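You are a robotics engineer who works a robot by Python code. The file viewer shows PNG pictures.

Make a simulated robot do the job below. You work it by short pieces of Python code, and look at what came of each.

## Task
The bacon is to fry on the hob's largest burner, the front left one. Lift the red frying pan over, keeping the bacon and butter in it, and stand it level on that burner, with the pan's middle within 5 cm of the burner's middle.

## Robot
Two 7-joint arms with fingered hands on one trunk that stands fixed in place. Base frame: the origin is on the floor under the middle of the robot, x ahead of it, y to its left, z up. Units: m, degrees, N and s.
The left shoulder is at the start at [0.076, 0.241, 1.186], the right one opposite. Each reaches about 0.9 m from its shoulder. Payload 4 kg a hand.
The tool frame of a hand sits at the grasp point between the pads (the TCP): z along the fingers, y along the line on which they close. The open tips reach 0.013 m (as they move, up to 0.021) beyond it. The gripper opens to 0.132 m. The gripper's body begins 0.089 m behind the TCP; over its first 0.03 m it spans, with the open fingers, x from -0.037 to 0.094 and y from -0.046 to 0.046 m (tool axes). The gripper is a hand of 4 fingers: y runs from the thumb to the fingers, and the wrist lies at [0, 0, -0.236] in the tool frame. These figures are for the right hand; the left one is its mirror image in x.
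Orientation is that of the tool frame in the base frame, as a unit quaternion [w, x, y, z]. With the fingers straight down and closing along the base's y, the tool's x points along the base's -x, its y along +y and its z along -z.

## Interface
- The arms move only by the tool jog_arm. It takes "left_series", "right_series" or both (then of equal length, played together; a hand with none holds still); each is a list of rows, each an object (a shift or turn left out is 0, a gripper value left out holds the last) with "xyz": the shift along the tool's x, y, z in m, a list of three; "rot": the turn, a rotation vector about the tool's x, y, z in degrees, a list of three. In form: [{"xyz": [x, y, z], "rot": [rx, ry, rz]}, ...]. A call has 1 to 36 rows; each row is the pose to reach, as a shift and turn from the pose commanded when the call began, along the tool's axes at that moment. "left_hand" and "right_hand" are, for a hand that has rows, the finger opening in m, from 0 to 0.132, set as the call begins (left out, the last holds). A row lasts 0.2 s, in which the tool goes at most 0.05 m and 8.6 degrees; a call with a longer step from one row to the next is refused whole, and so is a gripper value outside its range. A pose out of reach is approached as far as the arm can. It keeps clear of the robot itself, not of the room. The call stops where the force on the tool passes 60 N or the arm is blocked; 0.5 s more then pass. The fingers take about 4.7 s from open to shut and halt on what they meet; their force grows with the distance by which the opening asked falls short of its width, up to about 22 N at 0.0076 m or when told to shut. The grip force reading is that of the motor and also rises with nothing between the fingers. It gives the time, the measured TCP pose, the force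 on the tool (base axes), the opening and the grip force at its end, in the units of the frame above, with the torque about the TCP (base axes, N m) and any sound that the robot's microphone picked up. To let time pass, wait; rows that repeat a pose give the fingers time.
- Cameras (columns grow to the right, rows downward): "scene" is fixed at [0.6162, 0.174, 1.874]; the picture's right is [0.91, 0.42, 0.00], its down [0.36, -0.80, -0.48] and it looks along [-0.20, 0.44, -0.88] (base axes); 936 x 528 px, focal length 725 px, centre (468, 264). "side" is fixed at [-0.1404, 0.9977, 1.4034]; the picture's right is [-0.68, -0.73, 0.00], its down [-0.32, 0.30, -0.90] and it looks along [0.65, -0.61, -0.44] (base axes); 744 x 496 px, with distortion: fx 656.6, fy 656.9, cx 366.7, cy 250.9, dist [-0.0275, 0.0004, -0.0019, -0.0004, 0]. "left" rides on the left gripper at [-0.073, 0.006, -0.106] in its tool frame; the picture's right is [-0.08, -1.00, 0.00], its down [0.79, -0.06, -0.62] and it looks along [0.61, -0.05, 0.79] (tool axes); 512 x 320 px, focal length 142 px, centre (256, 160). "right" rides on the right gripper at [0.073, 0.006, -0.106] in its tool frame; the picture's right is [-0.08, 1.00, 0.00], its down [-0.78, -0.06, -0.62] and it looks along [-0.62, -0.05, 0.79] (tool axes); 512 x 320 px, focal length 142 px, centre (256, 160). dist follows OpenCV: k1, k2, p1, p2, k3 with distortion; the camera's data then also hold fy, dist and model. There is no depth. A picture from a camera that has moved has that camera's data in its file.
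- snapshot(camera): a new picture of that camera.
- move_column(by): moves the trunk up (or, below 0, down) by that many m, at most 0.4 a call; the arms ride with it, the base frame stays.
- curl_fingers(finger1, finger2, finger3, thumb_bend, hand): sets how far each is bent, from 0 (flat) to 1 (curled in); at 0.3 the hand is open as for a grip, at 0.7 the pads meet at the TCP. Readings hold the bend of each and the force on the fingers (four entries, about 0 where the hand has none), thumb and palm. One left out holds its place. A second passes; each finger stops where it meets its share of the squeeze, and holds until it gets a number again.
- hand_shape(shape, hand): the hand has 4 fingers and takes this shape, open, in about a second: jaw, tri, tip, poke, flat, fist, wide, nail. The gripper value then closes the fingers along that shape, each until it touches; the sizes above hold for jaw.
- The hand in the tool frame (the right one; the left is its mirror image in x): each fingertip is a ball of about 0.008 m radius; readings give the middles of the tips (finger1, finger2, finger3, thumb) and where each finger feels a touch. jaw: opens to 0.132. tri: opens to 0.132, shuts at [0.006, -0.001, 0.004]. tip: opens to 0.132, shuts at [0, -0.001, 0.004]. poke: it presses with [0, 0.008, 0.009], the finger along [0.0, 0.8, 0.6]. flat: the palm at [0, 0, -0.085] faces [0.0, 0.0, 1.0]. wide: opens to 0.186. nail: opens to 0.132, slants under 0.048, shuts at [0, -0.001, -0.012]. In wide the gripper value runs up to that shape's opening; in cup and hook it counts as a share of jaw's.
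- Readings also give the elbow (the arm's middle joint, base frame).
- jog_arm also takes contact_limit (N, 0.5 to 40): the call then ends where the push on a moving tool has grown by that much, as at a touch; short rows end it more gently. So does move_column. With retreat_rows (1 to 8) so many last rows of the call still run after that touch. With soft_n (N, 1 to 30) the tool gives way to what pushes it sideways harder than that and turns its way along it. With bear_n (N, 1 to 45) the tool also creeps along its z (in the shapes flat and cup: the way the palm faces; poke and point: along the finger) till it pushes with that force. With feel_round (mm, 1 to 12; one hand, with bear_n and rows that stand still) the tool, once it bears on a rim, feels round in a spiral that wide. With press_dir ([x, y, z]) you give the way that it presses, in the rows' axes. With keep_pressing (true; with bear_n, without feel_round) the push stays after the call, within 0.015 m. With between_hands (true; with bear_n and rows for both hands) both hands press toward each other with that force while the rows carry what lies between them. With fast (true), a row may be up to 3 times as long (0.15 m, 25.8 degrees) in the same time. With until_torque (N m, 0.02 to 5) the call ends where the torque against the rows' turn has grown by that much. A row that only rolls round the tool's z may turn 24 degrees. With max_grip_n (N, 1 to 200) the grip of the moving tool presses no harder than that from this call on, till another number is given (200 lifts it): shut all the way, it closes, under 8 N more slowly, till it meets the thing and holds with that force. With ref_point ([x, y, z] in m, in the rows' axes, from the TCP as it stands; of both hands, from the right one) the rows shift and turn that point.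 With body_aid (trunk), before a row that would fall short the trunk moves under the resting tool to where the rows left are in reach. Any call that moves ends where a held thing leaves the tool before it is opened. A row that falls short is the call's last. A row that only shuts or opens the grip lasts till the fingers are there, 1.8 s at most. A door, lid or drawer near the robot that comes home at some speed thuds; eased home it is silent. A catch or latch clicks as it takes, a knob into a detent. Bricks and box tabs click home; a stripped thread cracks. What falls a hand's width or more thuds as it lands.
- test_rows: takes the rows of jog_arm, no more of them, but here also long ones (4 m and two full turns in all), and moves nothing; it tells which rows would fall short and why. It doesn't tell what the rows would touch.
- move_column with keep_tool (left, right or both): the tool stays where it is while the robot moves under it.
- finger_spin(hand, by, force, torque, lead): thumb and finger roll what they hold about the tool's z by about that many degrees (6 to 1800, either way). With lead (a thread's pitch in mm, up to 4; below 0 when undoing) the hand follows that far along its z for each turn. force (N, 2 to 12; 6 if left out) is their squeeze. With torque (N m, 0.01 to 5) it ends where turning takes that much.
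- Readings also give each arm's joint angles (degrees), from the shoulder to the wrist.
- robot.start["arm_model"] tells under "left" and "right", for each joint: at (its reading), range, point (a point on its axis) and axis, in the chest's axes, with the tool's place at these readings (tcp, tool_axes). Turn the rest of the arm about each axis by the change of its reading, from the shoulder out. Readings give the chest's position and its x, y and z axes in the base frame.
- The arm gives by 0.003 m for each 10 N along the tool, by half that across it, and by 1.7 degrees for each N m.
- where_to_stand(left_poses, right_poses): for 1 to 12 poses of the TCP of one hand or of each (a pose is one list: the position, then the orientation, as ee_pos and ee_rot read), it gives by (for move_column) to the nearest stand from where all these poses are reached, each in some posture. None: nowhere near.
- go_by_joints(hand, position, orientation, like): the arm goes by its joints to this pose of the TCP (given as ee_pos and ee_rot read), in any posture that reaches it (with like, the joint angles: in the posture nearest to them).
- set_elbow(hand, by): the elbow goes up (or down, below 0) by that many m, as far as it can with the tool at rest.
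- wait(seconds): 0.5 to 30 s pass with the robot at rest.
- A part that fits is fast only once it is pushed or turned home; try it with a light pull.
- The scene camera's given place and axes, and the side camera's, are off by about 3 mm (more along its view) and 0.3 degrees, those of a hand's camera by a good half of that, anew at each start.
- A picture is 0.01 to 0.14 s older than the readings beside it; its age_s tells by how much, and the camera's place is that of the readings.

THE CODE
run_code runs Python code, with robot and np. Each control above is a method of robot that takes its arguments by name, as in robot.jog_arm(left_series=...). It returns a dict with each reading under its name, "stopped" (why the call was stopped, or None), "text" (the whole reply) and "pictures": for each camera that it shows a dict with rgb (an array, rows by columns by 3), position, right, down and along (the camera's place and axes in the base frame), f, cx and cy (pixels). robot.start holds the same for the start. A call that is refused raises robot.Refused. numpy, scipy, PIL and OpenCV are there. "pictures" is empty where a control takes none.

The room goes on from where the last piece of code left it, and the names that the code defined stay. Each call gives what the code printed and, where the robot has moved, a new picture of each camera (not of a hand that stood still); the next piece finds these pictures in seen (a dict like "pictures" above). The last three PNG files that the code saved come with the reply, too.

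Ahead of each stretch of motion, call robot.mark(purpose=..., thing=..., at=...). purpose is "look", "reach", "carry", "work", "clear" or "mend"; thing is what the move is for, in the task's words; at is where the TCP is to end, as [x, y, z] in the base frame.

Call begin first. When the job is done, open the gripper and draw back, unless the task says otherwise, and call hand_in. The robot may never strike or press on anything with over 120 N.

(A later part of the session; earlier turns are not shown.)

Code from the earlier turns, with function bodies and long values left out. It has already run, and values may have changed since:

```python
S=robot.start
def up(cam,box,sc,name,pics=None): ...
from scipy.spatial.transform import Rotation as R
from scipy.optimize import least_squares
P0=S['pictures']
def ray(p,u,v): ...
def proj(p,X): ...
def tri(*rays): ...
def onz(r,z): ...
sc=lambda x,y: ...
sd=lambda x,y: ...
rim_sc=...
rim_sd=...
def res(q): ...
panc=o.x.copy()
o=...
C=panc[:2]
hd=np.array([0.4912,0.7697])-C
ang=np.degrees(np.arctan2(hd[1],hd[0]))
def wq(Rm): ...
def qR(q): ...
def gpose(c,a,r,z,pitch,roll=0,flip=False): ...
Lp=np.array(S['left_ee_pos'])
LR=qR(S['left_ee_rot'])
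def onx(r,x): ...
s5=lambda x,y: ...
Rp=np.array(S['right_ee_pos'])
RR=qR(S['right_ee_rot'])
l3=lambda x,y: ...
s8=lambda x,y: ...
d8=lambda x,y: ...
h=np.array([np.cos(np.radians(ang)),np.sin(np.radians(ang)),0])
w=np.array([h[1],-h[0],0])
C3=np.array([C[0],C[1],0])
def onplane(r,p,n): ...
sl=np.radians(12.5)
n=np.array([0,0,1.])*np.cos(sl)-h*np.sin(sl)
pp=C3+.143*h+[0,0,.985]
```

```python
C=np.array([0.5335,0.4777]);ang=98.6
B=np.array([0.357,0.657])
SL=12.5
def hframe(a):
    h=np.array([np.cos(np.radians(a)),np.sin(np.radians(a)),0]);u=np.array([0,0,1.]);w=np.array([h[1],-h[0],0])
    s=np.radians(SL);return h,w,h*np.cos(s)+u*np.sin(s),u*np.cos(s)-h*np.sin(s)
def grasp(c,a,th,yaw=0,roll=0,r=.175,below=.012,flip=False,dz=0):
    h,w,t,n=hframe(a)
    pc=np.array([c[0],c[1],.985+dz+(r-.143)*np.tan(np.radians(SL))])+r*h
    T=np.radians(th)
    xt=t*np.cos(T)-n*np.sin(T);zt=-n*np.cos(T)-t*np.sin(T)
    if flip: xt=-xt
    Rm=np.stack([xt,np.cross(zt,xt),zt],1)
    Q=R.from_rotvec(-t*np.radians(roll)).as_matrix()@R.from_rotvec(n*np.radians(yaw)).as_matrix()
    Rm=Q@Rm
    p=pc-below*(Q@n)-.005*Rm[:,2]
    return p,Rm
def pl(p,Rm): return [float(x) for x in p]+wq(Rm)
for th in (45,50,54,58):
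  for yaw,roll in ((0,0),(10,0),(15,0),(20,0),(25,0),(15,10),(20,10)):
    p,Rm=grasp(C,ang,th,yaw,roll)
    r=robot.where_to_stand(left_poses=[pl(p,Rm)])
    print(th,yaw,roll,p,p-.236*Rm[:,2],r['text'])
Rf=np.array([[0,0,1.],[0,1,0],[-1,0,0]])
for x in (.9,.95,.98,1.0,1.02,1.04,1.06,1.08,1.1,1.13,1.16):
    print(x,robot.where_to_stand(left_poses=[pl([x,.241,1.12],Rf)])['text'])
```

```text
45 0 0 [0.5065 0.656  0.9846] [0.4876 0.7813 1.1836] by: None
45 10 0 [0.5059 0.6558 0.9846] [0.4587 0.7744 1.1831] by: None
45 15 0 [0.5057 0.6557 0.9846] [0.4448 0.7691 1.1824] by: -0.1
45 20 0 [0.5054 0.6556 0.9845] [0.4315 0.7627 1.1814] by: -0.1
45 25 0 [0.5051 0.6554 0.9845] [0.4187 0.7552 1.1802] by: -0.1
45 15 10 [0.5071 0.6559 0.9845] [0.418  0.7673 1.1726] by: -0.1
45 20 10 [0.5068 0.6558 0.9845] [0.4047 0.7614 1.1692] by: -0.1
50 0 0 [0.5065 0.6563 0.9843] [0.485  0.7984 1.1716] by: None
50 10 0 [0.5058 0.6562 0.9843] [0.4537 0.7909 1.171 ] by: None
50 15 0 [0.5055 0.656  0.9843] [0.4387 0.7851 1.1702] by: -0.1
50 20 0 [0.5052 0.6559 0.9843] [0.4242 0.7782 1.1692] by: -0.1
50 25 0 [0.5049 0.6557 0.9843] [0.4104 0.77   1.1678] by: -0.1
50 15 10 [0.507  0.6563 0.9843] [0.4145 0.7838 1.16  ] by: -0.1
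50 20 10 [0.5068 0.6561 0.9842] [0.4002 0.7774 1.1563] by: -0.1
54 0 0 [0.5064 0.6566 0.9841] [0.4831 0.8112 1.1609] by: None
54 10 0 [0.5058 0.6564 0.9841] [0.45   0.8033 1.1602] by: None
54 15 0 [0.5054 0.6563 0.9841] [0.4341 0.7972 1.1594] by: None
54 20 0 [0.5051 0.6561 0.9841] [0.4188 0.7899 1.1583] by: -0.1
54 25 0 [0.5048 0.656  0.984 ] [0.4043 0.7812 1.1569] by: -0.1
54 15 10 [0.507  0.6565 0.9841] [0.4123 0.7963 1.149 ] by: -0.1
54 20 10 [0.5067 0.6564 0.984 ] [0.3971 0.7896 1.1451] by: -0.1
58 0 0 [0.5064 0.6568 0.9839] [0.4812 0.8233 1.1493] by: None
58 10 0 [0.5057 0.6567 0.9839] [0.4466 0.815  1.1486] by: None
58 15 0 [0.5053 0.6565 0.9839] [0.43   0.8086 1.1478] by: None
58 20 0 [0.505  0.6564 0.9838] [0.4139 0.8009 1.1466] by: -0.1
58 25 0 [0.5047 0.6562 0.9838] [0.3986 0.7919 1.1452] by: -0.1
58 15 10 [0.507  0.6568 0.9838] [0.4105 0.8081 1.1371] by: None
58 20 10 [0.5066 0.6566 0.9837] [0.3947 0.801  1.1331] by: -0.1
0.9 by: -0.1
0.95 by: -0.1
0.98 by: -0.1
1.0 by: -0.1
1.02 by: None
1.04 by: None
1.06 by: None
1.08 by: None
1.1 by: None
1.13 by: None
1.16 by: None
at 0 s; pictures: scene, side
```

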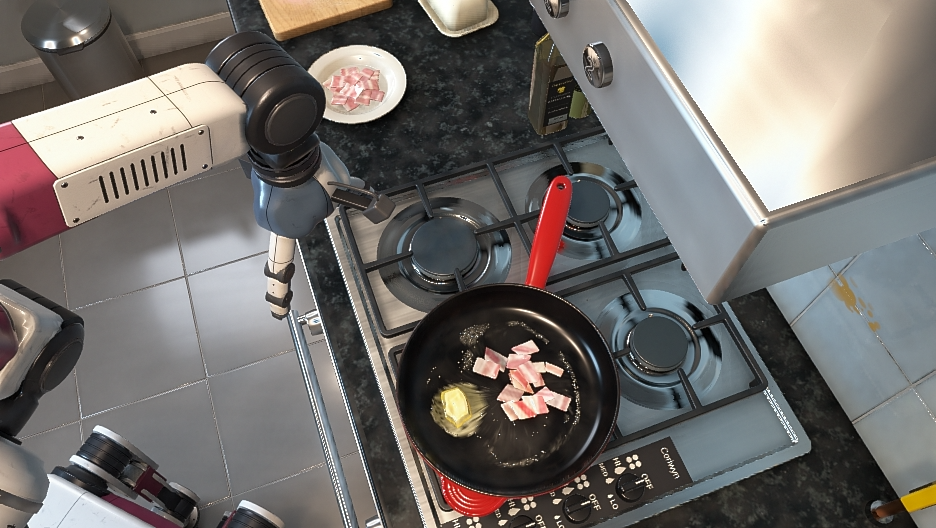

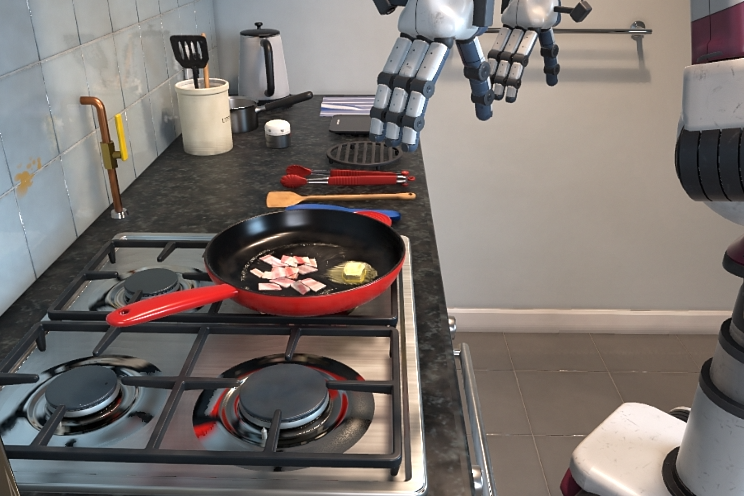

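```python
AM=S['arm_model']['left']
def fk(q,cp,cR):
    Rm=np.eye(3);t=np.zeros(3);pts=[]
    for i in range(7):
        a=np.array(AM['axis'][i]);a/=np.linalg.norm(a);p=np.array(AM['point'][i])
        pts.append(cp+cR@(Rm@p+t))
        Ri=R.from_rotvec(a*np.radians(q[i]-AM['at'][i])).as_matrix()
        t=Rm@(p-Ri@p)+t;Rm=Rm@Ri
    return cp+cR@(Rm@np.array(AM['tcp'])+t),cR@Rm@np.array(AM['tool_axes']).T,np.array(pts)
cp0=np.array(S['chest position']);cR0=np.array(S['chest axes']).T
print(fk(S['left_joint angles'],cp0,cR0))
def row(p0,R0,p,Rm):
    return {'xyz':[float(x) for x in R0.T@(np.array(p)-p0)],'rot':[float(x) for x in np.degrees(R.from_matrix(R0.T@Rm).as_rotvec())]}
for th,yaw,roll in ((12.5,0,0),(25,0,0),(30,0,0),(35,0,0),(40,0,0),(45,0,0),(50,0,0),(55,0,0),(55,6,0),(55,6,10),(60,6,10)):
    p,Rm=grasp(C,ang,th,yaw,roll,r=.18,below=.01)
    wv=p-.236*Rm[:,2]
    r=robot.test_rows(left_series=[row(Lp,LR,p,Rm)])
    print(th,yaw,roll,wv,np.linalg.norm(wv-[.076,.241,1.185]),r['text'])
```

```text
(array([0.3138, 0.4535, 1.2136]), array([[-1.0001, -0.0014,  0.0002],
       [-0.0014,  1.    ,  0.0011],
       [-0.0002,  0.0011, -1.0001]]), array([[0.076 , 0.1696, 1.185 ],
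       [0.076 , 0.2406, 1.185 ],
       [0.1033, 0.2111, 1.2799],
       [0.1829, 0.1683, 1.5045],
       [0.234 , 0.261 , 1.5055],
       [0.3137, 0.4533, 1.45  ],
       [0.3137, 0.4534, 1.395 ]]))
12.5 0 0 [0.5063 0.6578 1.2244] 0.6003456501596856 every row is in reach
left fingertips at the last pose, as now bent (base frame): [[0.584, 0.647, 0.983], [0.58, 0.669, 0.983], [0.577, 0.692, 0.983], [0.432, 0.647, 0.984]]
25 0 0 [0.4985 0.7094 1.2187] 0.6316649918514129 every row is in reach
left fingertips at the last pose, as now bent (base frame): [[0.584, 0.647, 0.988], [0.58, 0.669, 0.983], [0.577, 0.692, 0.978], [0.432, 0.647, 0.984]]
30 0 0 [0.4954 0.7295 1.2133] 0.6444534364437652 every row is in reach
left fingertips at the last pose, as now bent (base frame): [[0.584, 0.648, 0.99], [0.58, 0.669, 0.983], [0.577, 0.691, 0.976], [0.432, 0.647, 0.984]]
35 0 0 [0.4925 0.749  1.2061] 0.6572376469328017 every row is in reach
left fingertips at the last pose, as now bent (base frame): [[0.583, 0.648, 0.992], [0.58, 0.669, 0.983], [0.577, 0.69, 0.974], [0.432, 0.647, 0.984]]
40 0 0 [0.4896 0.7678 1.1972] 0.6699233475338977 left hand would fall short: row 1 (row 1: the arm is stretched; short by 0.007 m and 1.0 degrees; the last pose is in reach with the trunk moved by -0.05 m; with body_aid the robot looks for a place from which the rows are in reach)
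left fingertips at the last pose, as now bent (base frame): [[0.583, 0.649, 0.994], [0.58, 0.669, 0.983], [0.577, 0.69, 0.973], [0.432, 0.647, 0.984]]
45 0 0 [0.4869 0.7858 1.1867] 0.682422157425338 left hand would fall short: row 1 (row 1: the arm is stretched; short by 0.018 m and 4.0 degrees; the last pose is in reach with the trunk moved by -0.1 m; with body_aid the robot looks for a place from which the rows are in reach)
left fingertips at the last pose, as now bent (base frame): [[0.583, 0.65, 0.996], [0.58, 0.669, 0.983], [0.577, 0.689, 0.971], [0.432, 0.647, 0.984]]
50 0 0 [0.4843 0.8029 1.1746] 0.6946515765787785 left hand would fall short: row 1 (row 1: the arm is stretched; short by 0.028 m and 7.0 degrees; no clear posture reaches the last pose from here; it does with the tool turned by [23.0, -13.0, 13.0] degrees about the base axes; with body_aid the robot looks for a place from which the rows are in reach)
left fingertips at the last pose, as now bent (base frame): [[0.583, 0.651, 0.997], [0.58, 0.669, 0.983], [0.578, 0.687, 0.969], [0.432, 0.647, 0.984]]
55 0 0 [0.4819 0.8188 1.1611] 0.7065348954713467 left hand would fall short: row 1 (row 1: the arm is stretched; short by 0.037 m and 9.0 degrees; no clear posture reaches the last pose from here; it does with the tool turned by [23.0, -12.0, 14.0] degrees about the base axes; with body_aid the robot looks for a place from which the rows are in reach)
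left fingertips at the last pose, as now bent (base frame): [[0.583, 0.653, 0.999], [0.58, 0.669, 0.983], [0.578, 0.686, 0.968], [0.432, 0.648, 0.984]]
55 6 0 [0.4617 0.8147 1.1609] 0.6916801837661725 left hand would fall short: row 1 (row 1: the arm is stretched; short by 0.024 m and 6.0 degrees; the last pose is in reach with the trunk moved by -0.1 m; with body_aid the robot looks for a place from which the rows are in reach)
left fingertips at the last pose, as now bent (base frame): [[0.583, 0.66, 1.0], [0.579, 0.677, 0.985], [0.575, 0.693, 0.969], [0.433, 0.64, 0.982]]
55 6 10 [0.4398 0.8126 1.1555] 0.6781627271632595 left hand would fall short: row 1 (row 1: the arm is stretched; short by 0.013 m and 3.0 degrees; the last pose is in reach with the trunk moved by -0.05 m; with body_aid the robot looks for a place from which the rows are in reach)
left fingertips at the last pose, as now bent (base frame): [[0.58, 0.657, 1.013], [0.58, 0.674, 0.998], [0.579, 0.691, 0.982], [0.436, 0.643, 0.97]]
60 6 10 [0.4395 0.8275 1.1407] 0.6914026325759902 left hand would fall short: row 1 (row 1: the arm is stretched; short by 0.022 m and 6.0 degrees; the last pose is in reach with the trunk moved by -0.1 m; with body_aid the robot looks for a place from which the rows are in reach)
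left fingertips at the last pose, as now bent (base frame): [[0.58, 0.658, 1.014], [0.58, 0.674, 0.997], [0.58, 0.69, 0.981], [0.436, 0.643, 0.969]]
at 0 s; pictures: scene, side
```

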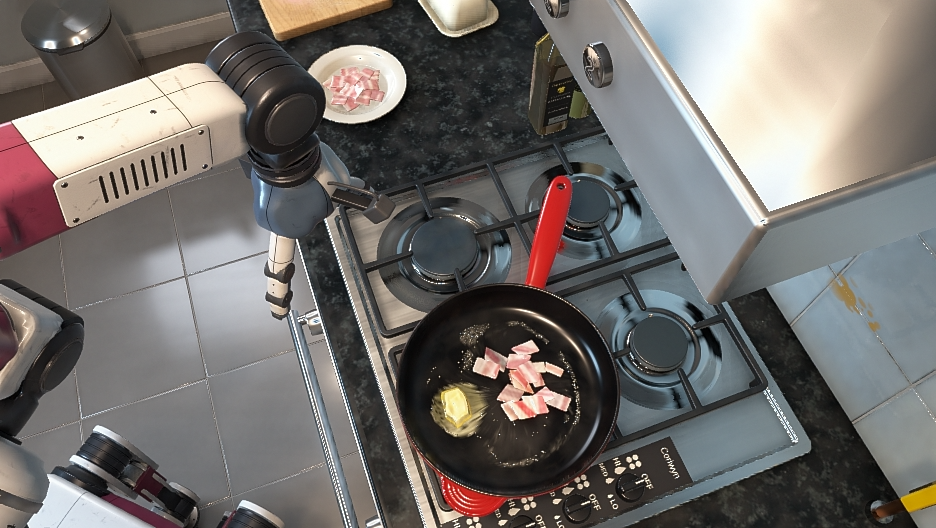

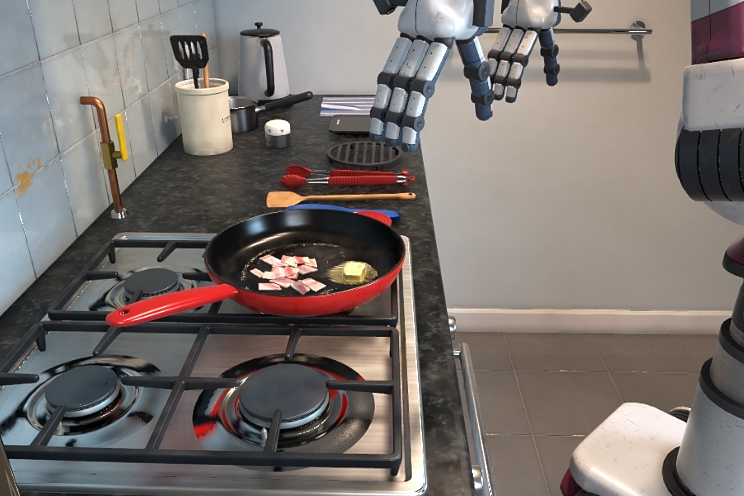

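```python
import re
def probe(wr,Rm):
    p=np.array(wr)+.236*Rm[:,2]
    t=robot.test_rows(left_series=[row(Lp,LR,p,Rm)])['text'].split('\n')[0]
    if 'every row' in t: return 0.
    m=re.search(r'trunk moved by (-?[\d.]+)',t)
    return float(m.group(1)) if m else t[30:130]
Rd=R.from_euler('y',-60,degrees=True).as_matrix()@LR
print(Rd[:,2])
for z in (1.135,1.06,1.0):
    print(z,[(round(x,3),(lambda v:v if isinstance(v,float) else 'X')(probe([x,.241,z],Rd))) for x in np.arange(.73,.87,.01).tolist()])
```

```text
[ 0.866  0.    -0.5  ]
1.135 [(0.73, 'X'), (0.74, -0.1), (0.75, -0.1), (0.76, -0.15), (0.77, -0.15), (0.78, -0.15), (0.79, -0.1), (0.8, -0.1), (0.81, -0.15), (0.82, -0.15), (0.83, -0.15), (0.84, 'X'), (0.85, 'X'), (0.86, 'X'), (0.87, 'X')]
1.06 [(0.73, -0.1), (0.74, -0.1), (0.75, -0.1), (0.76, -0.15), (0.77, -0.15), (0.78, -0.15), (0.79, -0.15), (0.8, -0.1), (0.81, -0.15), (0.82, -0.15), (0.83, -0.15), (0.84, -0.15), (0.85, 'X'), (0.86, 'X'), (0.87, 'X')]
1.0 [(0.73, -0.1), (0.74, -0.1), (0.75, -0.15), (0.76, -0.15), (0.77, -0.15), (0.78, -0.15), (0.79, -0.15), (0.8, -0.15), (0.81, -0.15), (0.82, -0.15), (0.83, -0.15), (0.84, -0.15), (0.85, 'X'), (0.86, 'X'), (0.87, 'X')]
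at 0 s; pictures: scene, side
```

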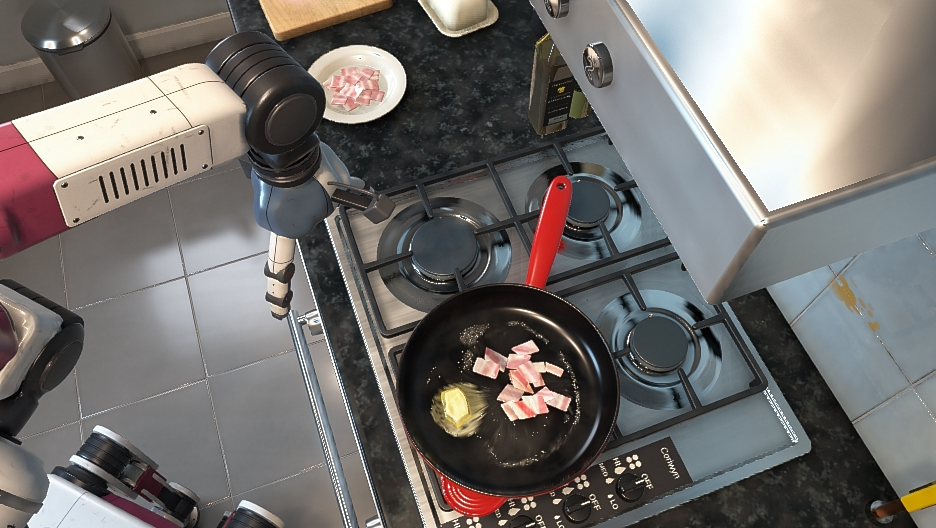

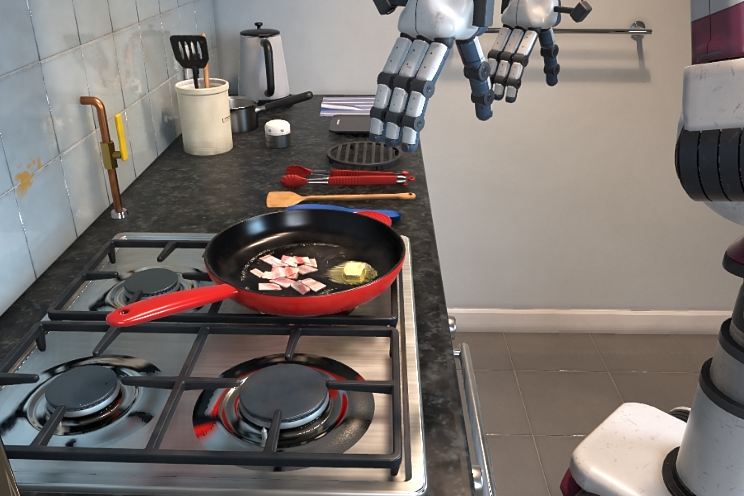

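```python
lo=np.array([r[0] for r in AM['range']]);hi=np.array([r[1] for r in AM['range']])
AX=[np.array(a)/np.linalg.norm(a) for a in AM['axis']];PT=[np.array(p) for p in AM['point']]
KS=[np.array([[0,-a[2],a[1]],[a[2],0,-a[0]],[-a[1],a[0],0]]) for a in AX];K2=[k@k for k in KS]
TA=R.from_matrix(np.array(AM['tool_axes']).T).as_matrix();TC=np.array(AM['tcp']);AT=np.array(AM['at']);I3=np.eye(3)
def fkj(q,cp,cR):
    Rm=cR;t=cp;pts=[];ax=[];d=np.radians(np.array(q)-AT)
    for i in range(7):
        pts.append(Rm@PT[i]+t);ax.append(Rm@AX[i])
        Ri=I3+np.sin(d[i])*KS[i]+(1-np.cos(d[i]))*K2[i]
        t=Rm@(PT[i]-Ri@PT[i])+t;Rm=Rm@Ri
    p=Rm@TC+t;pts=np.array(pts);ax=np.array(ax)
    return p,Rm@TA,pts,np.vstack([np.cross(ax,p-pts).T,ax.T])
def ik(p,Rm,q,cp,cR,it=60):
    q=np.array(q,float)
    for k in range(it):
        a,b,_,J=fkj(q,cp,cR);e=np.r_[p-a,R.from_matrix(Rm@b.T).as_rotvec()]
        if np.linalg.norm(e)<1e-4: return q,True
        dq=np.degrees(J.T@np.linalg.solve(J@J.T+1e-5*np.eye(6),e));q+=dq*min(1,15/np.abs(dq).max());q[3]=max(q[3],2)
    return q,False
def sweep(p,Rm,q0,cp,cR):
    q,ok=ik(p,Rm,q0,cp,cR)
    if not ok: return None
    out=[q.copy()]
    for sg in (1,-1):
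        qq=q.copy();prev=None
        for k in range(35):
            n=np.linalg.svd(fkj(qq,cp,cR)[3])[2][-1]
            n=n*(sg*np.sign(n[2]) if prev is None else np.sign(n@prev));prev=n
            qq,ok=ik(p,Rm,qq+4*n,cp,cR,10);out.append(qq.copy())
    out=np.array(out);m=np.minimum(out-lo,hi-out).min(1);i=m.argmax()
    return round(m[i],1),out[i].round(0)
def chest(by):
    x=.056-by*.68;pt=np.degrees(np.arcsin(x/.57))
    return np.array([x,0,1.187+by]),R.from_euler('y',pt,degrees=True).as_matrix()
qg=[110,55,-100,35,0,-100,0]
for by in (-.08,-.14):
  for th,yaw,roll in ((57,6,8),(57,8,15),(60,8,15),(57,10,25),(60,15,10)):
    cp,cR=chest(by)
    print(by,th,yaw,roll)
    print('   g',sweep(*grasp(C,ang,th,yaw,roll,r=.18,below=.01,dz=.03),qg,cp,cR))
    for a in (135,145,155):
        print('  ',a,sweep(*grasp(B,a,th,yaw,roll,r=.18,below=.01,dz=.02),[160,60,-70,55,0,-100,0],cp,cR))
```

```text
-0.08 57 6 8
   g (np.float64(0.3), array([ 130.,   63.,   15.,   15.,    1., -115.,  -38.]))
   135 (np.float64(-0.2), array([ 170.,   68., -110.,   39.,   71., -115.,  -57.]))
   145 (np.float64(4.1), array([ 163.,   60., -111.,   63.,   74., -111.,  -65.]))
   155 (np.float64(7.6), array([ 161.,   53., -112.,   80.,   77., -107.,  -68.]))
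-0.08 57 8 15
   g (np.float64(12.7), array([ 151.,   67.,   -1.,   33.,    1., -102.,  -42.]))
   135 (np.float64(1.5), array([ 166.,   66., -110.,   47.,   77., -114.,  -66.]))
   145 (np.float64(5.8), array([ 164.,   58., -111.,   68.,   78., -109.,  -72.]))
   155 (np.float64(7.9), array([ 162.,   52., -113.,   85.,   80., -106.,  -76.]))
-0.08 60 8 15
   g (np.float64(7.1), array([ 140.,   68.,   13.,   26.,   -1., -108.,  -41.]))
   135 (np.float64(-0.6), array([ 171.,   68., -111.,   43.,   77., -115.,  -64.]))
   145 (np.float64(3.1), array([ 165.,   60., -112.,   66.,   80., -112.,  -72.]))
   155 (np.float64(6.9), array([ 163.,   54., -113.,   83.,   81., -108.,  -76.]))
-0.08 57 10 25
   g (np.float64(16.9), array([152.,  83.,  40.,  43., -34., -98., -34.]))
   135 (np.float64(2.3), array([ 165.,   65., -110.,   55.,   83., -113.,  -77.]))
   145 (np.float64(5.8), array([ 164.,   57., -111.,   74.,   84., -108.,  -83.]))
   155 (np.float64(8.7), array([ 161.,   52., -113.,   90.,   87., -106.,  -86.]))
-0.08 60 15 10
   g (np.float64(15.0), array([ 154.,   62.,  -22.,   38.,   20., -100.,  -41.]))
   135 (np.float64(1.4), array([ 166.,   66., -111.,   51.,   80., -114.,  -60.]))
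   145 (np.float64(5.2), array([ 164.,   58., -112.,   71.,   82., -110.,  -66.]))
   155 (np.float64(7.8), array([ 162.,   52., -113.,   88.,   83., -106.,  -70.]))
-0.14 57 6 8
   g (np.float64(1.1), array([ 163.,   63.,   -9.,   29.,   -0., -114.,  -36.]))
   135 (np.float64(-13.6), array([ 183.,   73., -142.,   27.,   95., -129.,  -51.]))
   145 (np.float64(-6.1), array([ 175.,   60., -126.,   55.,   78., -121.,  -62.]))
   155 (np.float64(-1.8), array([ 171.,   54., -125.,   74.,   77., -117.,  -66.]))
-0.14 57 8 15
   g (np.float64(5.6), array([ 164.,   54.,  -45.,   39.,   33., -109.,  -53.]))
   135 (np.float64(-9.8), array([ 179.,   68., -131.,   38.,   89., -125.,  -62.]))
   145 (np.float64(-4.5), array([ 173.,   59., -126.,   62.,   82., -120.,  -69.]))
   155 (np.float64(-1.3), array([ 171.,   52., -125.,   79.,   80., -115.,  -73.]))
-0.14 60 8 15
   g (np.float64(4.1), array([ 166.,   60.,  -30.,   34.,   21., -111.,  -47.]))
   135 (np.float64(-12.8), array([ 182.,   71., -138.,   33.,   95., -128.,  -58.]))
   145 (np.float64(-7.0), array([ 175.,   61., -127.,   59.,   83., -122.,  -68.]))
   155 (np.float64(-2.7), array([ 173.,   54., -126.,   77.,   81., -118.,  -72.]))
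-0.14 57 10 25
   g (np.float64(6.6), array([ 162.,   49.,  -58.,   47.,   51., -108.,  -68.]))
   135 (np.float64(-8.2), array([ 177.,   66., -128.,   47.,   91., -123.,  -73.]))
   145 (np.float64(-4.1), array([ 173.,   58., -125.,   68.,   87., -119.,  -79.]))
   155 (np.float64(-1.4), array([ 169.,   53., -126.,   85.,   87., -116.,  -82.]))
-0.14 60 15 10
   g (np.float64(5.9), array([ 164.,   52.,  -52.,   43.,   43., -109.,  -49.]))
   135 (np.float64(-9.1), array([ 179.,   67., -130.,   43.,   89., -124.,  -56.]))
   145 (np.float64(-5.2), array([ 173.,   59., -126.,   65.,   85., -120.,  -63.]))
   155 (np.float64(-1.0), array([ 171.,   53., -126.,   82.,   83., -116.,  -66.]))
at 0 s; pictures: none, as the robot has not moved
```

```python
import time
for by in (0,-.04):
  for th,yaw,roll in ((57,9,20),(62,9,20),(57,9,25),(62,9,25),(57,9,30),(62,9,30)):
    cp,cR=chest(by)
    print(by,th,yaw,roll,'g',sweep(*grasp(C,ang,th,yaw,roll,r=.18,below=.01,dz=.01),qg,cp,cR),[ (a,float(sweep(*grasp(B,a,th,yaw,roll,r=.18,below=.01,dz=.02),[160,60,-70,55,0,-100,0],cp,cR)[0])) for a in (132,140,148)])
for th,yaw,roll in ((57,9,25),(57,9,30),(60,9,30)):
    ps=[grasp(C,ang,th-8,yaw,roll,r=.18,below=.01,dz=.08),grasp(C,ang,th,yaw,roll,r=.18,below=.01),grasp(C,ang,th+3,yaw,roll,r=.18,below=.01,dz=.04)]
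    for s in (.25,.5,.75,1): ps.append(grasp(C+(B-C)*s,ang+(140-ang)*s,th+3,yaw,roll,r=.18,below=.01,dz=.04))
    ps.append(grasp(B,140,th+3,yaw,roll,r=.18,below=.01))
    print(th,yaw,roll,robot.test_rows(left_series=[row(Lp,LR,*x) for x in ps])['text'])
```

```text
0 57 9 20 g None [(132, 14.1), (140, 17.2), (148, 19.1)]
0 62 9 20 g None [(132, 10.4), (140, 13.5), (148, 15.8)]
0 57 9 25 g (np.float64(14.0), array([ 101.,   65.,   34.,   16.,    9., -100.,  -55.])) [(132, 14.7), (140, 16.3), (148, 18.2)]
0 62 9 25 g None [(132, 10.2), (140, 13.4), (148, 14.7)]
0 57 9 30 g (np.float64(20.1), array([103.,  70.,  45.,  23.,  -0., -95., -57.])) [(132, 13.9), (140, 16.7), (148, 17.8)]
0 62 9 30 g None [(132, 10.4), (140, 12.8), (148, 15.1)]
-0.04 57 9 20 g (np.float64(18.8), array([131.,  70.,  16.,  32.,   1., -96., -48.])) [(132, 7.9), (140, 10.4), (148, 13.1)]
-0.04 62 9 20 g None [(132, 3.6), (140, 6.9), (148, 9.4)]
-0.04 57 9 25 g (np.float64(21.6), array([135.,  72.,  16.,  35.,  -1., -93., -51.])) [(132, 8.0), (140, 10.9), (148, 12.3)]
-0.04 62 9 25 g (np.float64(5.5), array([ 103.,   67.,   46.,   11.,    2., -109.,  -52.])) [(132, 4.0), (140, 7.2), (148, 9.0)]
-0.04 57 9 30 g (np.float64(23.8), array([138.,  74.,  15.,  38.,  -1., -91., -56.])) [(132, 7.6), (140, 9.7), (148, 12.0)]
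-0.04 62 9 30 g (np.float64(11.2), array([ 110.,   71.,   42.,   20.,    1., -104.,  -56.])) [(132, 3.3), (140, 6.7), (148, 9.2)]
57 9 25 left hand would fall short: row 3 (row 3: the arm is stretched; short by 0.02 m and 2.0 degrees; another posture of the arm reaches the last pose; with body_aid the robot looks for a place from which the rows are in reach)
left fingertips at the last pose, as now bent (base frame): [[0.267, 0.816, 1.033], [0.26, 0.831, 1.017], [0.253, 0.846, 1.001], [0.18, 0.723, 0.951]]
57 9 30 left hand would fall short: row 3 (row 3: the arm is stretched; short by 0.01 m and 1.0 degrees; another posture of the arm reaches the last pose; with body_aid the robot looks for a place from which the rows are in reach)
left fingertips at the last pose, as now bent (base frame): [[0.266, 0.813, 1.038], [0.26, 0.829, 1.023], [0.254, 0.845, 1.007], [0.182, 0.726, 0.946]]
60 9 30 left hand would fall short: row 2, 3 (row 2: the arm is stretched; short by 0.013 m and 1.0 degrees; another posture of the arm reaches the last pose; with body_aid the robot looks for a place from which the rows are in reach)
left fingertips at the last pose, as now bent (base frame): [[0.265, 0.813, 1.039], [0.26, 0.829, 1.023], [0.255, 0.845, 1.007], [0.182, 0.726, 0.946]]
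at 0 s; pictures: scene, side
```

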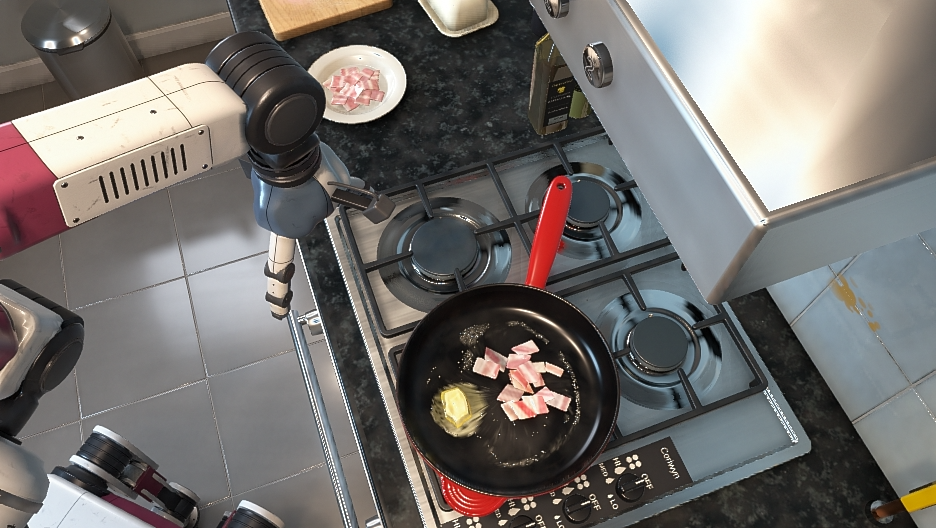

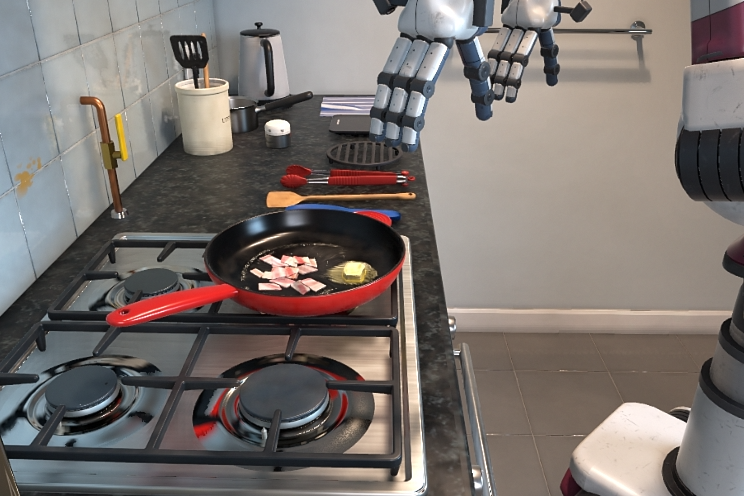

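```python
def finger_pts(u):
    # u (...,) -> y,z (...,K) and derivatives
    A0=np.radians([38,18,3.]);dA=np.radians([-28,-43,-53.]);L=np.array([.052,.035,.021])
    a=A0+u[...,None]*dA;s=np.sin(a)*L;c=np.cos(a)*L
    return .030+s@FW,-.090+c@FW,(c*dA)@FW,(-s*dA)@FW
FW=np.array([[0,0,0],[.3,0,0],[.55,0,0],[.8,0,0],[1,0,0],[1,.3,0],[1,.55,0],[1,.8,0],[1,1,0],[1,1,.25],[1,1,.5],[1,1,.75],[1,1,1]]).T
FRAD=np.array([.0105,.01,.01,.01,.01,.009,.009,.009,.0085,.008,.008,.008,.008])
def crs(a,b): return np.stack([a[...,1]*b[...,2]-a[...,2]*b[...,1],a[...,2]*b[...,0]-a[...,0]*b[...,2],a[...,0]*b[...,1]-a[...,1]*b[...,0]],-1)
def sim(cfgs,dt=4e-4,T=2.2):
    N=len(cfgs);G=lambda k:np.array([c[k] for c in cfgs],float)
    gp=[grasp([0,0],0,c['th'],c['yaw'],c['roll'],r=c['r'],below=c['below']) for c in cfgs]
    Rt=np.array([g[1] for g in gp]);pt=np.array([g[0] for g in gp])+Rt[:,:,1]*G('side')[:,None]
    m=G('m');mu=G('mu');rc=G('rc')[:,None];heel=G('heel')
    _,w_,t_,n_=hframe(0);H=np.stack([t_,-w_,n_],1)
    com=np.array([.03,0,.962]);x=np.tile(com,(N,1));Rp=np.tile(I3,(N,1,1));v=np.zeros((N,3));om=np.zeros((N,3))
    In=m[:,None]*np.array([.006,.009,.014]);h0=np.array([.143,0,.985])-com
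    K=13;ny=9;M=4*K+ny
    rad=np.r_[np.tile(FRAD,4),np.full(ny,.004)]
    loc=np.zeros((N,M,3));loc[:,:4*K,0]=np.repeat([-.023,0,.023,0],K);loc[:,4*K:,0]=.033-.004*heel[:,None];loc[:,4*K:,1]=np.linspace(-.012,.028,ny);loc[:,4*K:,2]=-.091-.007*heel[:,None]
    sg=np.array([1,1,1,-1.])[None,:,None];dl=np.zeros((N,M,3))
    u=np.full((N,4),.6);ut=u.copy();ud=np.zeros((N,4));share=np.array([7.3,7.3,7.3,22]);kf=np.array([2500,2500,2500,6000.]);LL=.066
    MU=np.concatenate([np.tile(mu[:,None],(1,4*K)),np.tile(mu[:,None]*.7,(1,ny))],1)
    ft=np.zeros((N,M,3));g=np.array([[.105*np.cos(a),.105*np.sin(a),.944] for a in np.radians([36,126,216,306])])-com;fg=np.zeros((N,4,2));prev=None;k=12000.
    RtT=Rt.transpose(0,2,1)
    for i in range(int(T/dt)):
        tt=i*dt;s_=np.clip((tt-.9)/.9,0,1);lift=.05*s_*s_*(3-2*s_)
        y,z,dy,dz=finger_pts(u);loc[:,:4*K,1]=(y*sg).reshape(N,-1);loc[:,:4*K,2]=z.reshape(N,-1);dl[:,:4*K,1]=(dy*sg).reshape(N,-1);dl[:,:4*K,2]=dz.reshape(N,-1)
        W=loc@RtT+pt[:,None]+[0,0,lift];rel=W-x[:,None];q=(rel@Rp-h0)@H
        a=np.interp(q[...,0],[0,.03,.065,.1,.14,.16,.175],[.0133,.015,.0178,.019,.018,.013,0])
        e1=np.abs(q[...,1])-(a-rc);e2=np.abs(q[...,2])-(.008-rc);p1=np.maximum(e1,0);p2=np.maximum(e2,0);d=np.hypot(p1,p2)+1e-9
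        pen=np.maximum(rad+rc-d,0);RH=Rp@H
        n=(p1/d*np.sign(q[...,1]))[...,None]*RH[:,None,:,1]+(p2/d*np.sign(q[...,2]))[...,None]*RH[:,None,:,2]
        cpt=rel-n*rad[:,None];vr=(0 if prev is None else (W-prev)/dt)-v[:,None]-crs(om[:,None],cpt);prev=W
        fn=k*pen;ft+=k*dt*vr;ft-=(ft*n).sum(-1)[...,None]*n;ft*=np.minimum(1,MU*fn/(np.sqrt((ft*ft).sum(-1))+1e-9))[...,None]
        F=ft-n*fn[...,None]+8*vr*(pen>0)[...,None]
        gr=g@Rp.transpose(0,2,1);vg=v[:,None]+crs(om[:,None],gr);pg=np.maximum(.944-gr[...,2]-x[:,None,2],0);ng=np.maximum(k*pg-30*vg[...,2]*(pg>0),0)
        fg-=k*dt*vg[...,:2];fg*=np.minimum(1,.5*ng/(np.linalg.norm(fg,axis=-1)+1e-9))[...,None];Fg=np.concatenate([fg,ng[...,None]],-1)
        v+=dt*((F.sum(1)+Fg.sum(1)-3*v)/m[:,None]+[0,0,-9.81]);om+=dt*(crs(cpt,F).sum(1)+crs(gr,Fg).sum(1)-.15*om)/In
        x+=dt*v;Rp=R.from_rotvec(om*dt).as_matrix()@Rp
        Q=-((F@Rt)*dl).sum(-1)[:,:4*K].reshape(N,4,K).sum(-1)/LL
        fs=np.minimum(kf*(ut-u)*LL,share*1.6);ud+=dt*(fs+Q-25*ud*LL)/.1/LL;u+=dt*ud
        ut=np.minimum(1,ut+dt*.6*(fs<share))
        if abs(tt-.9)<dt/2: e0=R.from_matrix(Rp).as_euler('xyz',degrees=True)
    return e0,R.from_matrix(Rp).as_euler('xyz',degrees=True),u,fs,fn[:,4*K:].sum(1)
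import itertools
def run(designs,worlds):
    cf=[{**dict(th=56,yaw=8,roll=20,below=.01,side=0,r=.18),**d,**w} for d in designs for w in worlds]
    t0=time.time();o=sim(cf);nw=len(worlds)
    for i,d in enumerate(designs):
        s=slice(i*nw,(i+1)*nw)
        print(list(d.values()),'roll',o[1][s,0].round(0),'pitch',o[1][s,1].round(0),'u',o[2][s][0].round(2),'f',o[3][s][0].round(0))
    print(time.time()-t0);return o
worlds=[dict(m=1.,mu=mu,rc=rc,heel=.5) for mu in (1.1,.7) for rc in (.008,.002)]
o=run([dict(th=56,roll=ro,below=b) for ro in (0,12,20,28) for b in (.004,.009,.014)]+[dict(th=12.5,yaw=0,roll=0,below=.005)],worlds)
```

```text
[56, 0, 0.004] roll [12. 10.  5. -0.] pitch [ -8.  -8.  -9. -10.] u [1.   0.73 0.98 0.86] f [ 0. 12.  3. 22.]
[56, 0, 0.009] roll [ 2.  1.  1. -0.] pitch [-5. -4. -5. -6.] u [0.85 0.83 0.99 0.86] f [ 7.  9.  1. 23.]
[56, 0, 0.014] roll [ 2. -0.  2. -0.] pitch [-2. -3. -2. -2.] u [0.84 0.96 1.   0.95] f [12.  6.  1. 21.]
[56, 12, 0.004] roll [9. 9. 7. 7.] pitch [-7. -5. -7. -6.] u [1.   0.75 0.97 0.86] f [ 0. 12.  5. 26.]
[56, 12, 0.009] roll [5. 7. 4. 9.] pitch [-3. -4. -3. -3.] u [0.88 0.82 0.99 0.89] f [ 7.  9.  2. 22.]
[56, 12, 0.014] roll [-1.  0. -1.  0.] pitch [-1. -1. -1. -0.] u [0.9  0.98 1.   0.96] f [ 8.  3.  0. 16.]
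[56, 20, 0.004] roll [ 6. 11.  6. 11.] pitch [-6. -4. -6. -4.] u [1.   0.76 0.97 0.86] f [ 0. 12.  5. 26.]
[56, 20, 0.009] roll [3. 5. 0. 6.] pitch [-4. -3. -3. -2.] u [0.92 0.83 0.99 0.91] f [ 8.  9.  1. 24.]
[56, 20, 0.014] roll [-2. -1. -2. -1.] pitch [-1. -0. -1. -0.] u [0.93 0.98 1.   0.96] f [ 8.  4.  0. 16.]
[56, 28, 0.004] roll [3. 5. 3. 5.] pitch [-6. -4. -6. -3.] u [1.   0.77 0.96 0.87] f [ 0. 11.  6. 27.]
[56, 28, 0.009] roll [-1.  0. -2. -0.] pitch [-3. -2. -2. -1.] u [0.94 0.84 1.   0.92] f [ 8.  9.  0. 26.]
[56, 28, 0.014] roll [-5. -1. -5. -1.] pitch [-1.  0. -1.  0.] u [0.96 0.97 1.   0.95] f [ 7.  5.  0. 18.]
[12.5, 0, 0, 0.005] roll [-2. -2. -2. -2.] pitch [-12. -12. -14. -12.] u [0.78 0.84 0.97 0.87] f [10.  8.  5. 22.]
6.169424057006836
at 0 s; pictures: none, as the robot has not moved
```

```python
worlds=[dict(m=m,mu=mu,rc=rc,heel=.5) for m in (.7,1.8) for mu in (1.1,.7) for rc in (.008,.002)]
o=run([dict(th=th,roll=ro,below=b,side=sd_) for ro in (16,22) for th,b in ((57,.012),(56,.015),(54,.018)) for sd_ in (-.004,0,.004)],worlds)
```

```text
[57, 16, 0.012, -0.004] roll [-1.  0. -0.  0. -2.  0. -2.  0.] pitch [-0.  0.  0.  0. -1. -1. -1. -1.] u [0.89 0.93 1.   0.95] f [ 8.  8.  0. 22.]
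[57, 16, 0.012, 0] roll [-1.  0. -0.  0. -1.  1. -2.  1.] pitch [-1. -0. -1. -0. -2. -1. -2. -1.] u [0.89 0.92 1.   0.94] f [ 8.  8.  0. 22.]
[57, 16, 0.012, 0.004] roll [ 1.  1.  0.  1. -0.  1. -1.  2.] pitch [-1. -0. -1. -0. -2. -2. -2. -1.] u [0.89 0.9  1.   0.94] f [ 9.  9.  1. 24.]
[56, 16, 0.015, -0.004] roll [-1. -1. -1. -0. -4. -1. -3. -1.] pitch [ 0.  0.  0.  1. -2. -1. -2. -1.] u [0.92 1.   1.   0.97] f [ 8.  0.  0. 12.]
[56, 16, 0.015, 0] roll [-2. -0. -1. -0. -3. -1. -2. -1.] pitch [-0.  0. -0.  0. -2. -1. -2. -1.] u [0.92 1.   1.   0.97] f [ 8.  0.  0. 12.]
[56, 16, 0.015, 0.004] roll [-2. -0. -1. -0. -3. -0. -3. -1.] pitch [-1. -0. -1. -0. -2. -1. -2. -1.] u [0.92 0.99 1.   0.97] f [ 8.  1.  0. 14.]
[54, 16, 0.018, -0.004] roll [-1. -2.  0. -2.  3. -3.  4. -4.] pitch [ 0. -0. -0. -0. -2. -2. -2. -2.] u [0.95 1.   1.   0.98] f [8. 0. 0. 9.]
[54, 16, 0.018, 0] roll [-1. -2.  0. -2.  4. -2.  6. -2.] pitch [-1. -1. -1. -0. -2. -2. -2. -2.] u [0.96 1.   1.   0.98] f [7. 0. 0. 8.]
[54, 16, 0.018, 0.004] roll [-1. -2. -0. -2.  4. -2.  6. -2.] pitch [-1. -1. -1. -1. -2. -2. -2. -2.] u [0.96 1.   1.   0.98] f [7. 0. 0. 9.]
[57, 22, 0.012, -0.004] roll [-2.  0. -2.  1. -3.  0. -4. -0.] pitch [ 0.  1.  1.  1. -1. -1. -1. -1.] u [0.92 0.93 1.   0.95] f [ 7.  7.  0. 21.]
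[57, 22, 0.012, 0] roll [-2. -0. -1.  0. -3.  0. -3.  0.] pitch [-0.  0. -0.  0. -2. -1. -2. -1.] u [0.91 0.92 1.   0.94] f [ 7.  7.  0. 22.]
[57, 22, 0.012, 0.004] roll [-1. -0. -1.  1. -2. -1. -3. -0.] pitch [-1. -0. -1. -0. -2. -1. -2. -1.] u [0.92 0.91 1.   0.94] f [ 8.  8.  0. 23.]
[56, 22, 0.015, -0.004] roll [-2. -0. -1.  0. -6. -0. -5. -1.] pitch [ 0.  1.  1.  1. -3. -1. -3. -1.] u [0.94 1.   1.   0.97] f [ 8.  0.  0. 10.]
[56, 22, 0.015, 0] roll [-3. -0. -2. -0. -5.  0. -4.  0.] pitch [-0.  0.  0.  0. -2. -1. -2. -1.] u [0.94 0.99 1.   0.97] f [ 8.  1.  0. 11.]
[56, 22, 0.015, 0.004] roll [-3. -0. -2. -0. -4. -1. -4. -1.] pitch [-1.  0. -1.  0. -2. -1. -2. -1.] u [0.94 0.98 1.   0.97] f [ 8.  3.  0. 13.]
[54, 22, 0.018, -0.004] roll [ 0. -2.  3. -2. -2. -4. -1. -1.] pitch [ 0.  0. -1.  0. -4. -2. -3. -2.] u [0.97 1.   1.   0.98] f [5. 0. 0. 9.]
[54, 22, 0.018, 0] roll [-0. -3.  3. -3. -1. -4. -0. -1.] pitch [-1. -1. -1. -1. -3. -2. -3. -2.] u [0.97 1.   1.   0.98] f [5. 0. 0. 8.]
[54, 22, 0.018, 0.004] roll [-0. -2.  2. -2.  0. -3.  1. -1.] pitch [-1. -1. -1. -1. -2. -2. -3. -2.] u [0.97 1.   1.   0.98] f [5. 0. 0. 8.]
15.884744882583618
at 0 s; pictures: none, as the robot has not moved
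```

```python
GK=dict(yaw=8,roll=19,r=.178,below=.013);TH=56.5
pg,Rg=grasp(C,ang,TH,**GK);pg=pg-.002*Rg[:,1]
robot.mark(purpose='reach',thing='red frying pan',at=[float(x) for x in pg])
last=robot.move_column(by=-.07);print(last['text'])
Lp=np.array(last['left_ee_pos']);LR=qR(last['left_ee_rot'])
cp=np.array(last['chest position']);cR=np.array(last['chest axes']).T
print(sweep(pg,Rg,qg,cp,cR))
for af in (136,142,148):
  for dth in (2,6):
    ps=[(pg+[-.02,-.01,.065],Rg),(pg,Rg),grasp(C+[-.008,-.004],ang,TH+dth,**GK,dz=.04)]
    for s in (.25,.5,.75,1): ps.append(grasp(C+(B-C)*s,ang+(af-ang)*s,TH+dth,**GK,dz=.04))
    ps.append(grasp(B,af,TH+dth,**GK))
    print(af,dth,sweep(*ps[-1],[160,60,-70,55,0,-100,0],cp,cR),robot.test_rows(left_series=[row(Lp,LR,*x) for x in ps])['text'].split('\n')[0])
```

```text
time_s: 1.5
left_ee_pos: [0.3477, 0.4546, 1.1103]
left_ee_rot: [-0.067, 0.0, 0.998, 0.001]
left_force: [-0.1, 0.8, 0.5]
left_moment: [-0.03, -0.02, 0.0]
left_grip_width: 0.132
left_finger_force: 0.1
left_shape: jaw
left_bend: [0.3, 0.3, 0.3, 0.3]
left_finger forces: [0.1, 0.0, 0.1, 0.0, 0.0, 0.1]
left_fingertips: [[-0.022, 0.0738, 0.0053], [-0.0002, 0.0744, 0.0052], [0.0236, 0.0739, 0.0048], [-0.0006, -0.0768, 0.004]]
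left_joint angles: [169.6, -18.0, -65.2, 114.2, 24.3, -75.8, 19.5]
left_elbow: [0.2721, 0.1608, 1.4107]
right_ee_pos: [0.4512, 0.0802, 1.1094]
right_ee_rot: [0.001, -0.001, 1.0, -0.001]
right_force: [-0.9, -0.3, -0.5]
right_moment: [0.0, -0.04, 0.01]
right_grip_width: 0.1318
right_finger_force: 0.0
right_shape: jaw
right_bend: [0.3, 0.3, 0.3, 0.3]
right_finger forces: [0.0, 0.0, 0.1, 0.0, 0.0, 0.1]
right_fingertips: [[0.023, 0.074, 0.0052], [-0.0002, 0.074, 0.0048], [-0.0228, 0.0734, 0.0051], [0.0006, -0.0752, 0.0037]]
right_joint angles: [169.7, -6.5, 53.9, 87.6, -17.6, -72.7, -32.3]
right_elbow: [0.2769, -0.1779, 1.4122]
trunk travel left (down, up): [-0.129, 0.222]
chest position: [0.0969, -0.0003, 1.119]
chest axes: [[0.9656, 0.0, -0.2601], [0.0, 1.0, 0.0], [0.2601, 0.0, 0.9656]]
the left hand was carried 0.035 m aside
(np.float64(19.1), array([150.,  70.,   4.,  36.,   0., -96., -47.]))
136 2 (np.float64(4.7), array([ 165.,   67., -103.,   52.,   79., -110.,  -72.])) every row is in reach
136 6 (np.float64(0.9), array([ 166.,   71., -105.,   46.,   82., -114.,  -70.])) left hand would fall short: row 7 (row 7: joint 1, 6 at its end (1 is at the shoulder); short by 0.013 m and 1.0 degrees; another posture of the arm reaches the last pose; with body_aid the robot looks for a place from which the rows are in reach)
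142 2 (np.float64(6.3), array([ 163.,   63., -105.,   65.,   82., -109.,  -77.])) every row is in reach
142 6 (np.float64(3.7), array([ 166.,   65., -105.,   61.,   82., -111.,  -75.])) every row is in reach
148 2 (np.float64(7.3), array([ 160.,   59., -106.,   76.,   85., -108.,  -79.])) every row is in reach
148 6 (np.float64(5.3), array([ 164.,   61., -106.,   72.,   84., -110.,  -79.])) every row is in reach
at 1 s; pictures: scene, right, left, side
```

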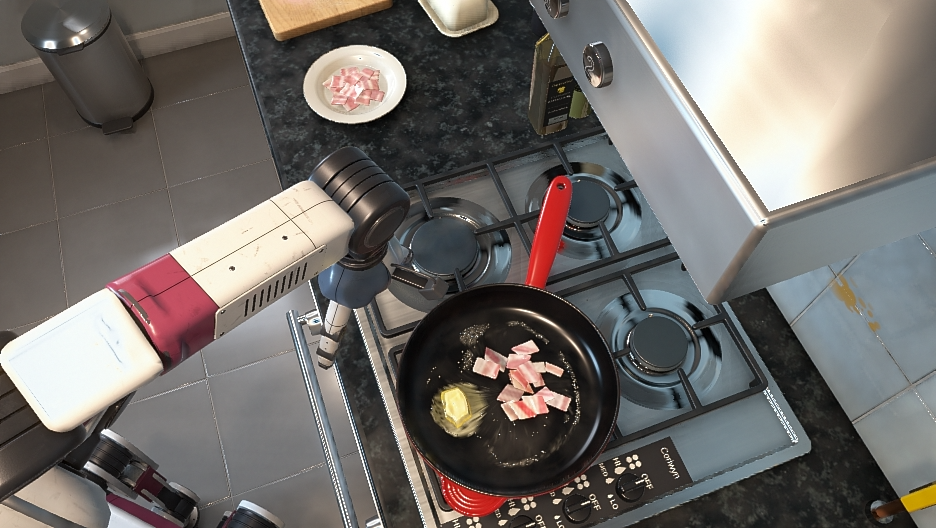

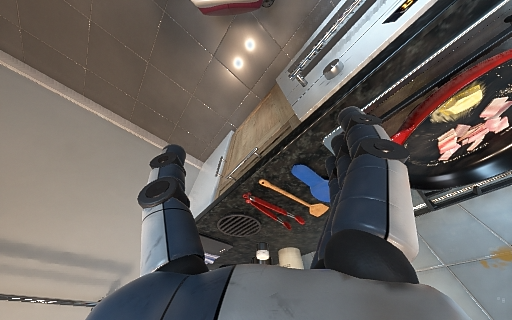

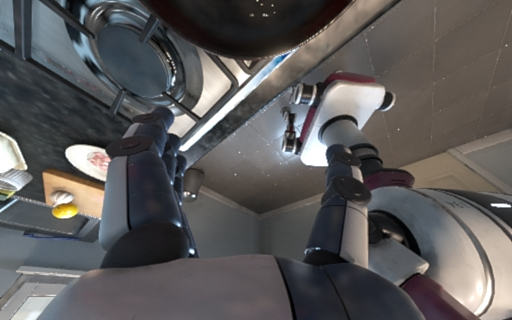

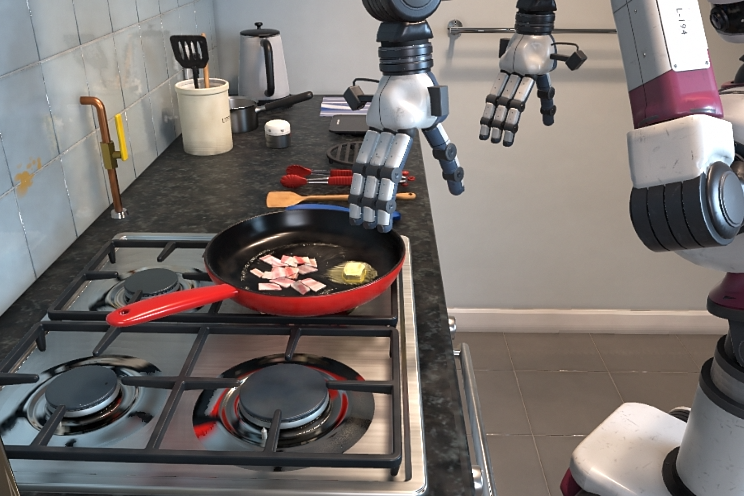

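```python
P1=dict(seen)
up('side',(330,50,480,240),6,'a.png',P1)
for px,yy in [((440,116),.012),((440,86),.012),((448,114),-.012),((430,115),.012)]:
    print(px,LR.T@(onplane(ray(P1['side'],px[0]+5.7,px[1]-1.5),Lp+yy*LR[:,1],LR[:,1])-Lp))
for t in last['left_fingertips']:
    X=Lp+LR@np.array(t); print((proj(P1['side'],X)+.5-[330,50])*6-.5,(proj(P1['scene'],X)+.5-[290,250])*6-.5)
up('scene',(290,250,460,390),6,'b.png',P1)
def ease(s): return s*s*(3-2*s)
def slerp(Ra,Rb,s): return Ra@R.from_rotvec(R.from_matrix(Ra.T@Rb).as_rotvec()*s).as_matrix()
h,w,t_,n_=hframe(ang)
nup=-(np.sin(np.radians(TH))*Rg[:,0]+np.cos(np.radians(TH))*Rg[:,2]);print(nup)
ppre=pg+.05*nup
ctrl=np.array([.455,.63,1.10])
path=[]
N=22
for i in range(1,N+1):
    s=ease(i/N);path.append(((1-s)**2*Lp+2*s*(1-s)*ctrl+s*s*ppre,slerp(LR,Rg,s)))
print(np.degrees(np.linalg.norm(R.from_matrix(LR.T@Rg).as_rotvec())))
for p,Rm in path[1::2]:
    tips=np.array([[-.023,.074,.012],[.023,.074,.012],[0,-.076,.012]])@Rm.T+p
    print(p,p-.236*Rm[:,2],tips[:,2],np.hypot(*(tips[:,:2]-C).T))
rows=[row(Lp,LR,*x) for x in path]
print(robot.test_rows(left_series=rows+[row(Lp,LR,pg,Rg)])['text'])
```

```text
(440, 116) [ 0.0589  0.012  -0.1077]
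(440, 86) [ 0.0609  0.012  -0.1389]
(448, 114) [ 0.0496 -0.012  -0.1053]
(430, 115) [ 0.0448  0.012  -0.108 ]
[[ 191.6076 1016.0149]] [[685.4372  71.4961]]
[[ 267.4216 1035.6903]] [[590.6832  23.2931]]
[[ 358.3267 1054.8967]] [[485.0137 -25.259 ]]
[[783.1866 833.2828]] [[219.3902 660.6583]]
[-0.2913 -0.251   0.9231]
101.01204804948115
[0.3527 0.4627 1.1098] [0.3787 0.4632 1.3443] [1.0949 1.1    1.0983] [0.1673 0.2112 0.2059]
[0.3659 0.484  1.108 ] [0.3768 0.4883 1.3438] [1.0933 1.0953 1.0979] [0.1564 0.1997 0.1906]
[0.3845 0.5134 1.1045] [0.3737 0.5257 1.34  ] [1.091  1.0884 1.0955] [0.1471 0.1887 0.1722]
[0.4059 0.5457 1.0987] [0.3702 0.5718 1.3305] [1.0883 1.0798 1.0898] [0.1452 0.1841 0.1574]
[0.4273 0.5766 1.0902] [0.3677 0.6223 1.3139] [1.0852 1.0706 1.0797] [0.1506 0.1867 0.1511]
[0.447  0.6028 1.0792] [0.3682 0.6723 1.2905] [1.0816 1.0612 1.0653] [0.1584 0.1929 0.1536]
[0.4636 0.6226 1.0664] [0.3726 0.7174 1.2625] [1.0775 1.0524 1.0477] [0.1644 0.1983 0.1612]
[0.4764 0.6357 1.0532] [0.3804 0.7539 1.2335] [1.0728 1.0445 1.0291] [0.1666 0.2006 0.1695]
[0.4853 0.643  1.0413] [0.3895 0.78   1.2079] [1.068  1.0379 1.0122] [0.1657 0.1998 0.1759]
[0.4905 0.6464 1.0327] [0.397  0.7955 1.1899] [1.0642 1.0334 1.    ] [0.1638 0.1977 0.1795]
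[0.4923 0.6473 1.0295] [0.4    0.8007 1.1832] [1.0627 1.0316 0.9955] [0.1628 0.1966 0.1806]
every row is in reach
left fingertips at the last pose, as now bent (base frame): [[0.577, 0.654, 1.019], [0.579, 0.671, 1.004], [0.581, 0.688, 0.988], [0.441, 0.641, 0.953]]
at 1 s; pictures: scene, side, a.png, b.png
```

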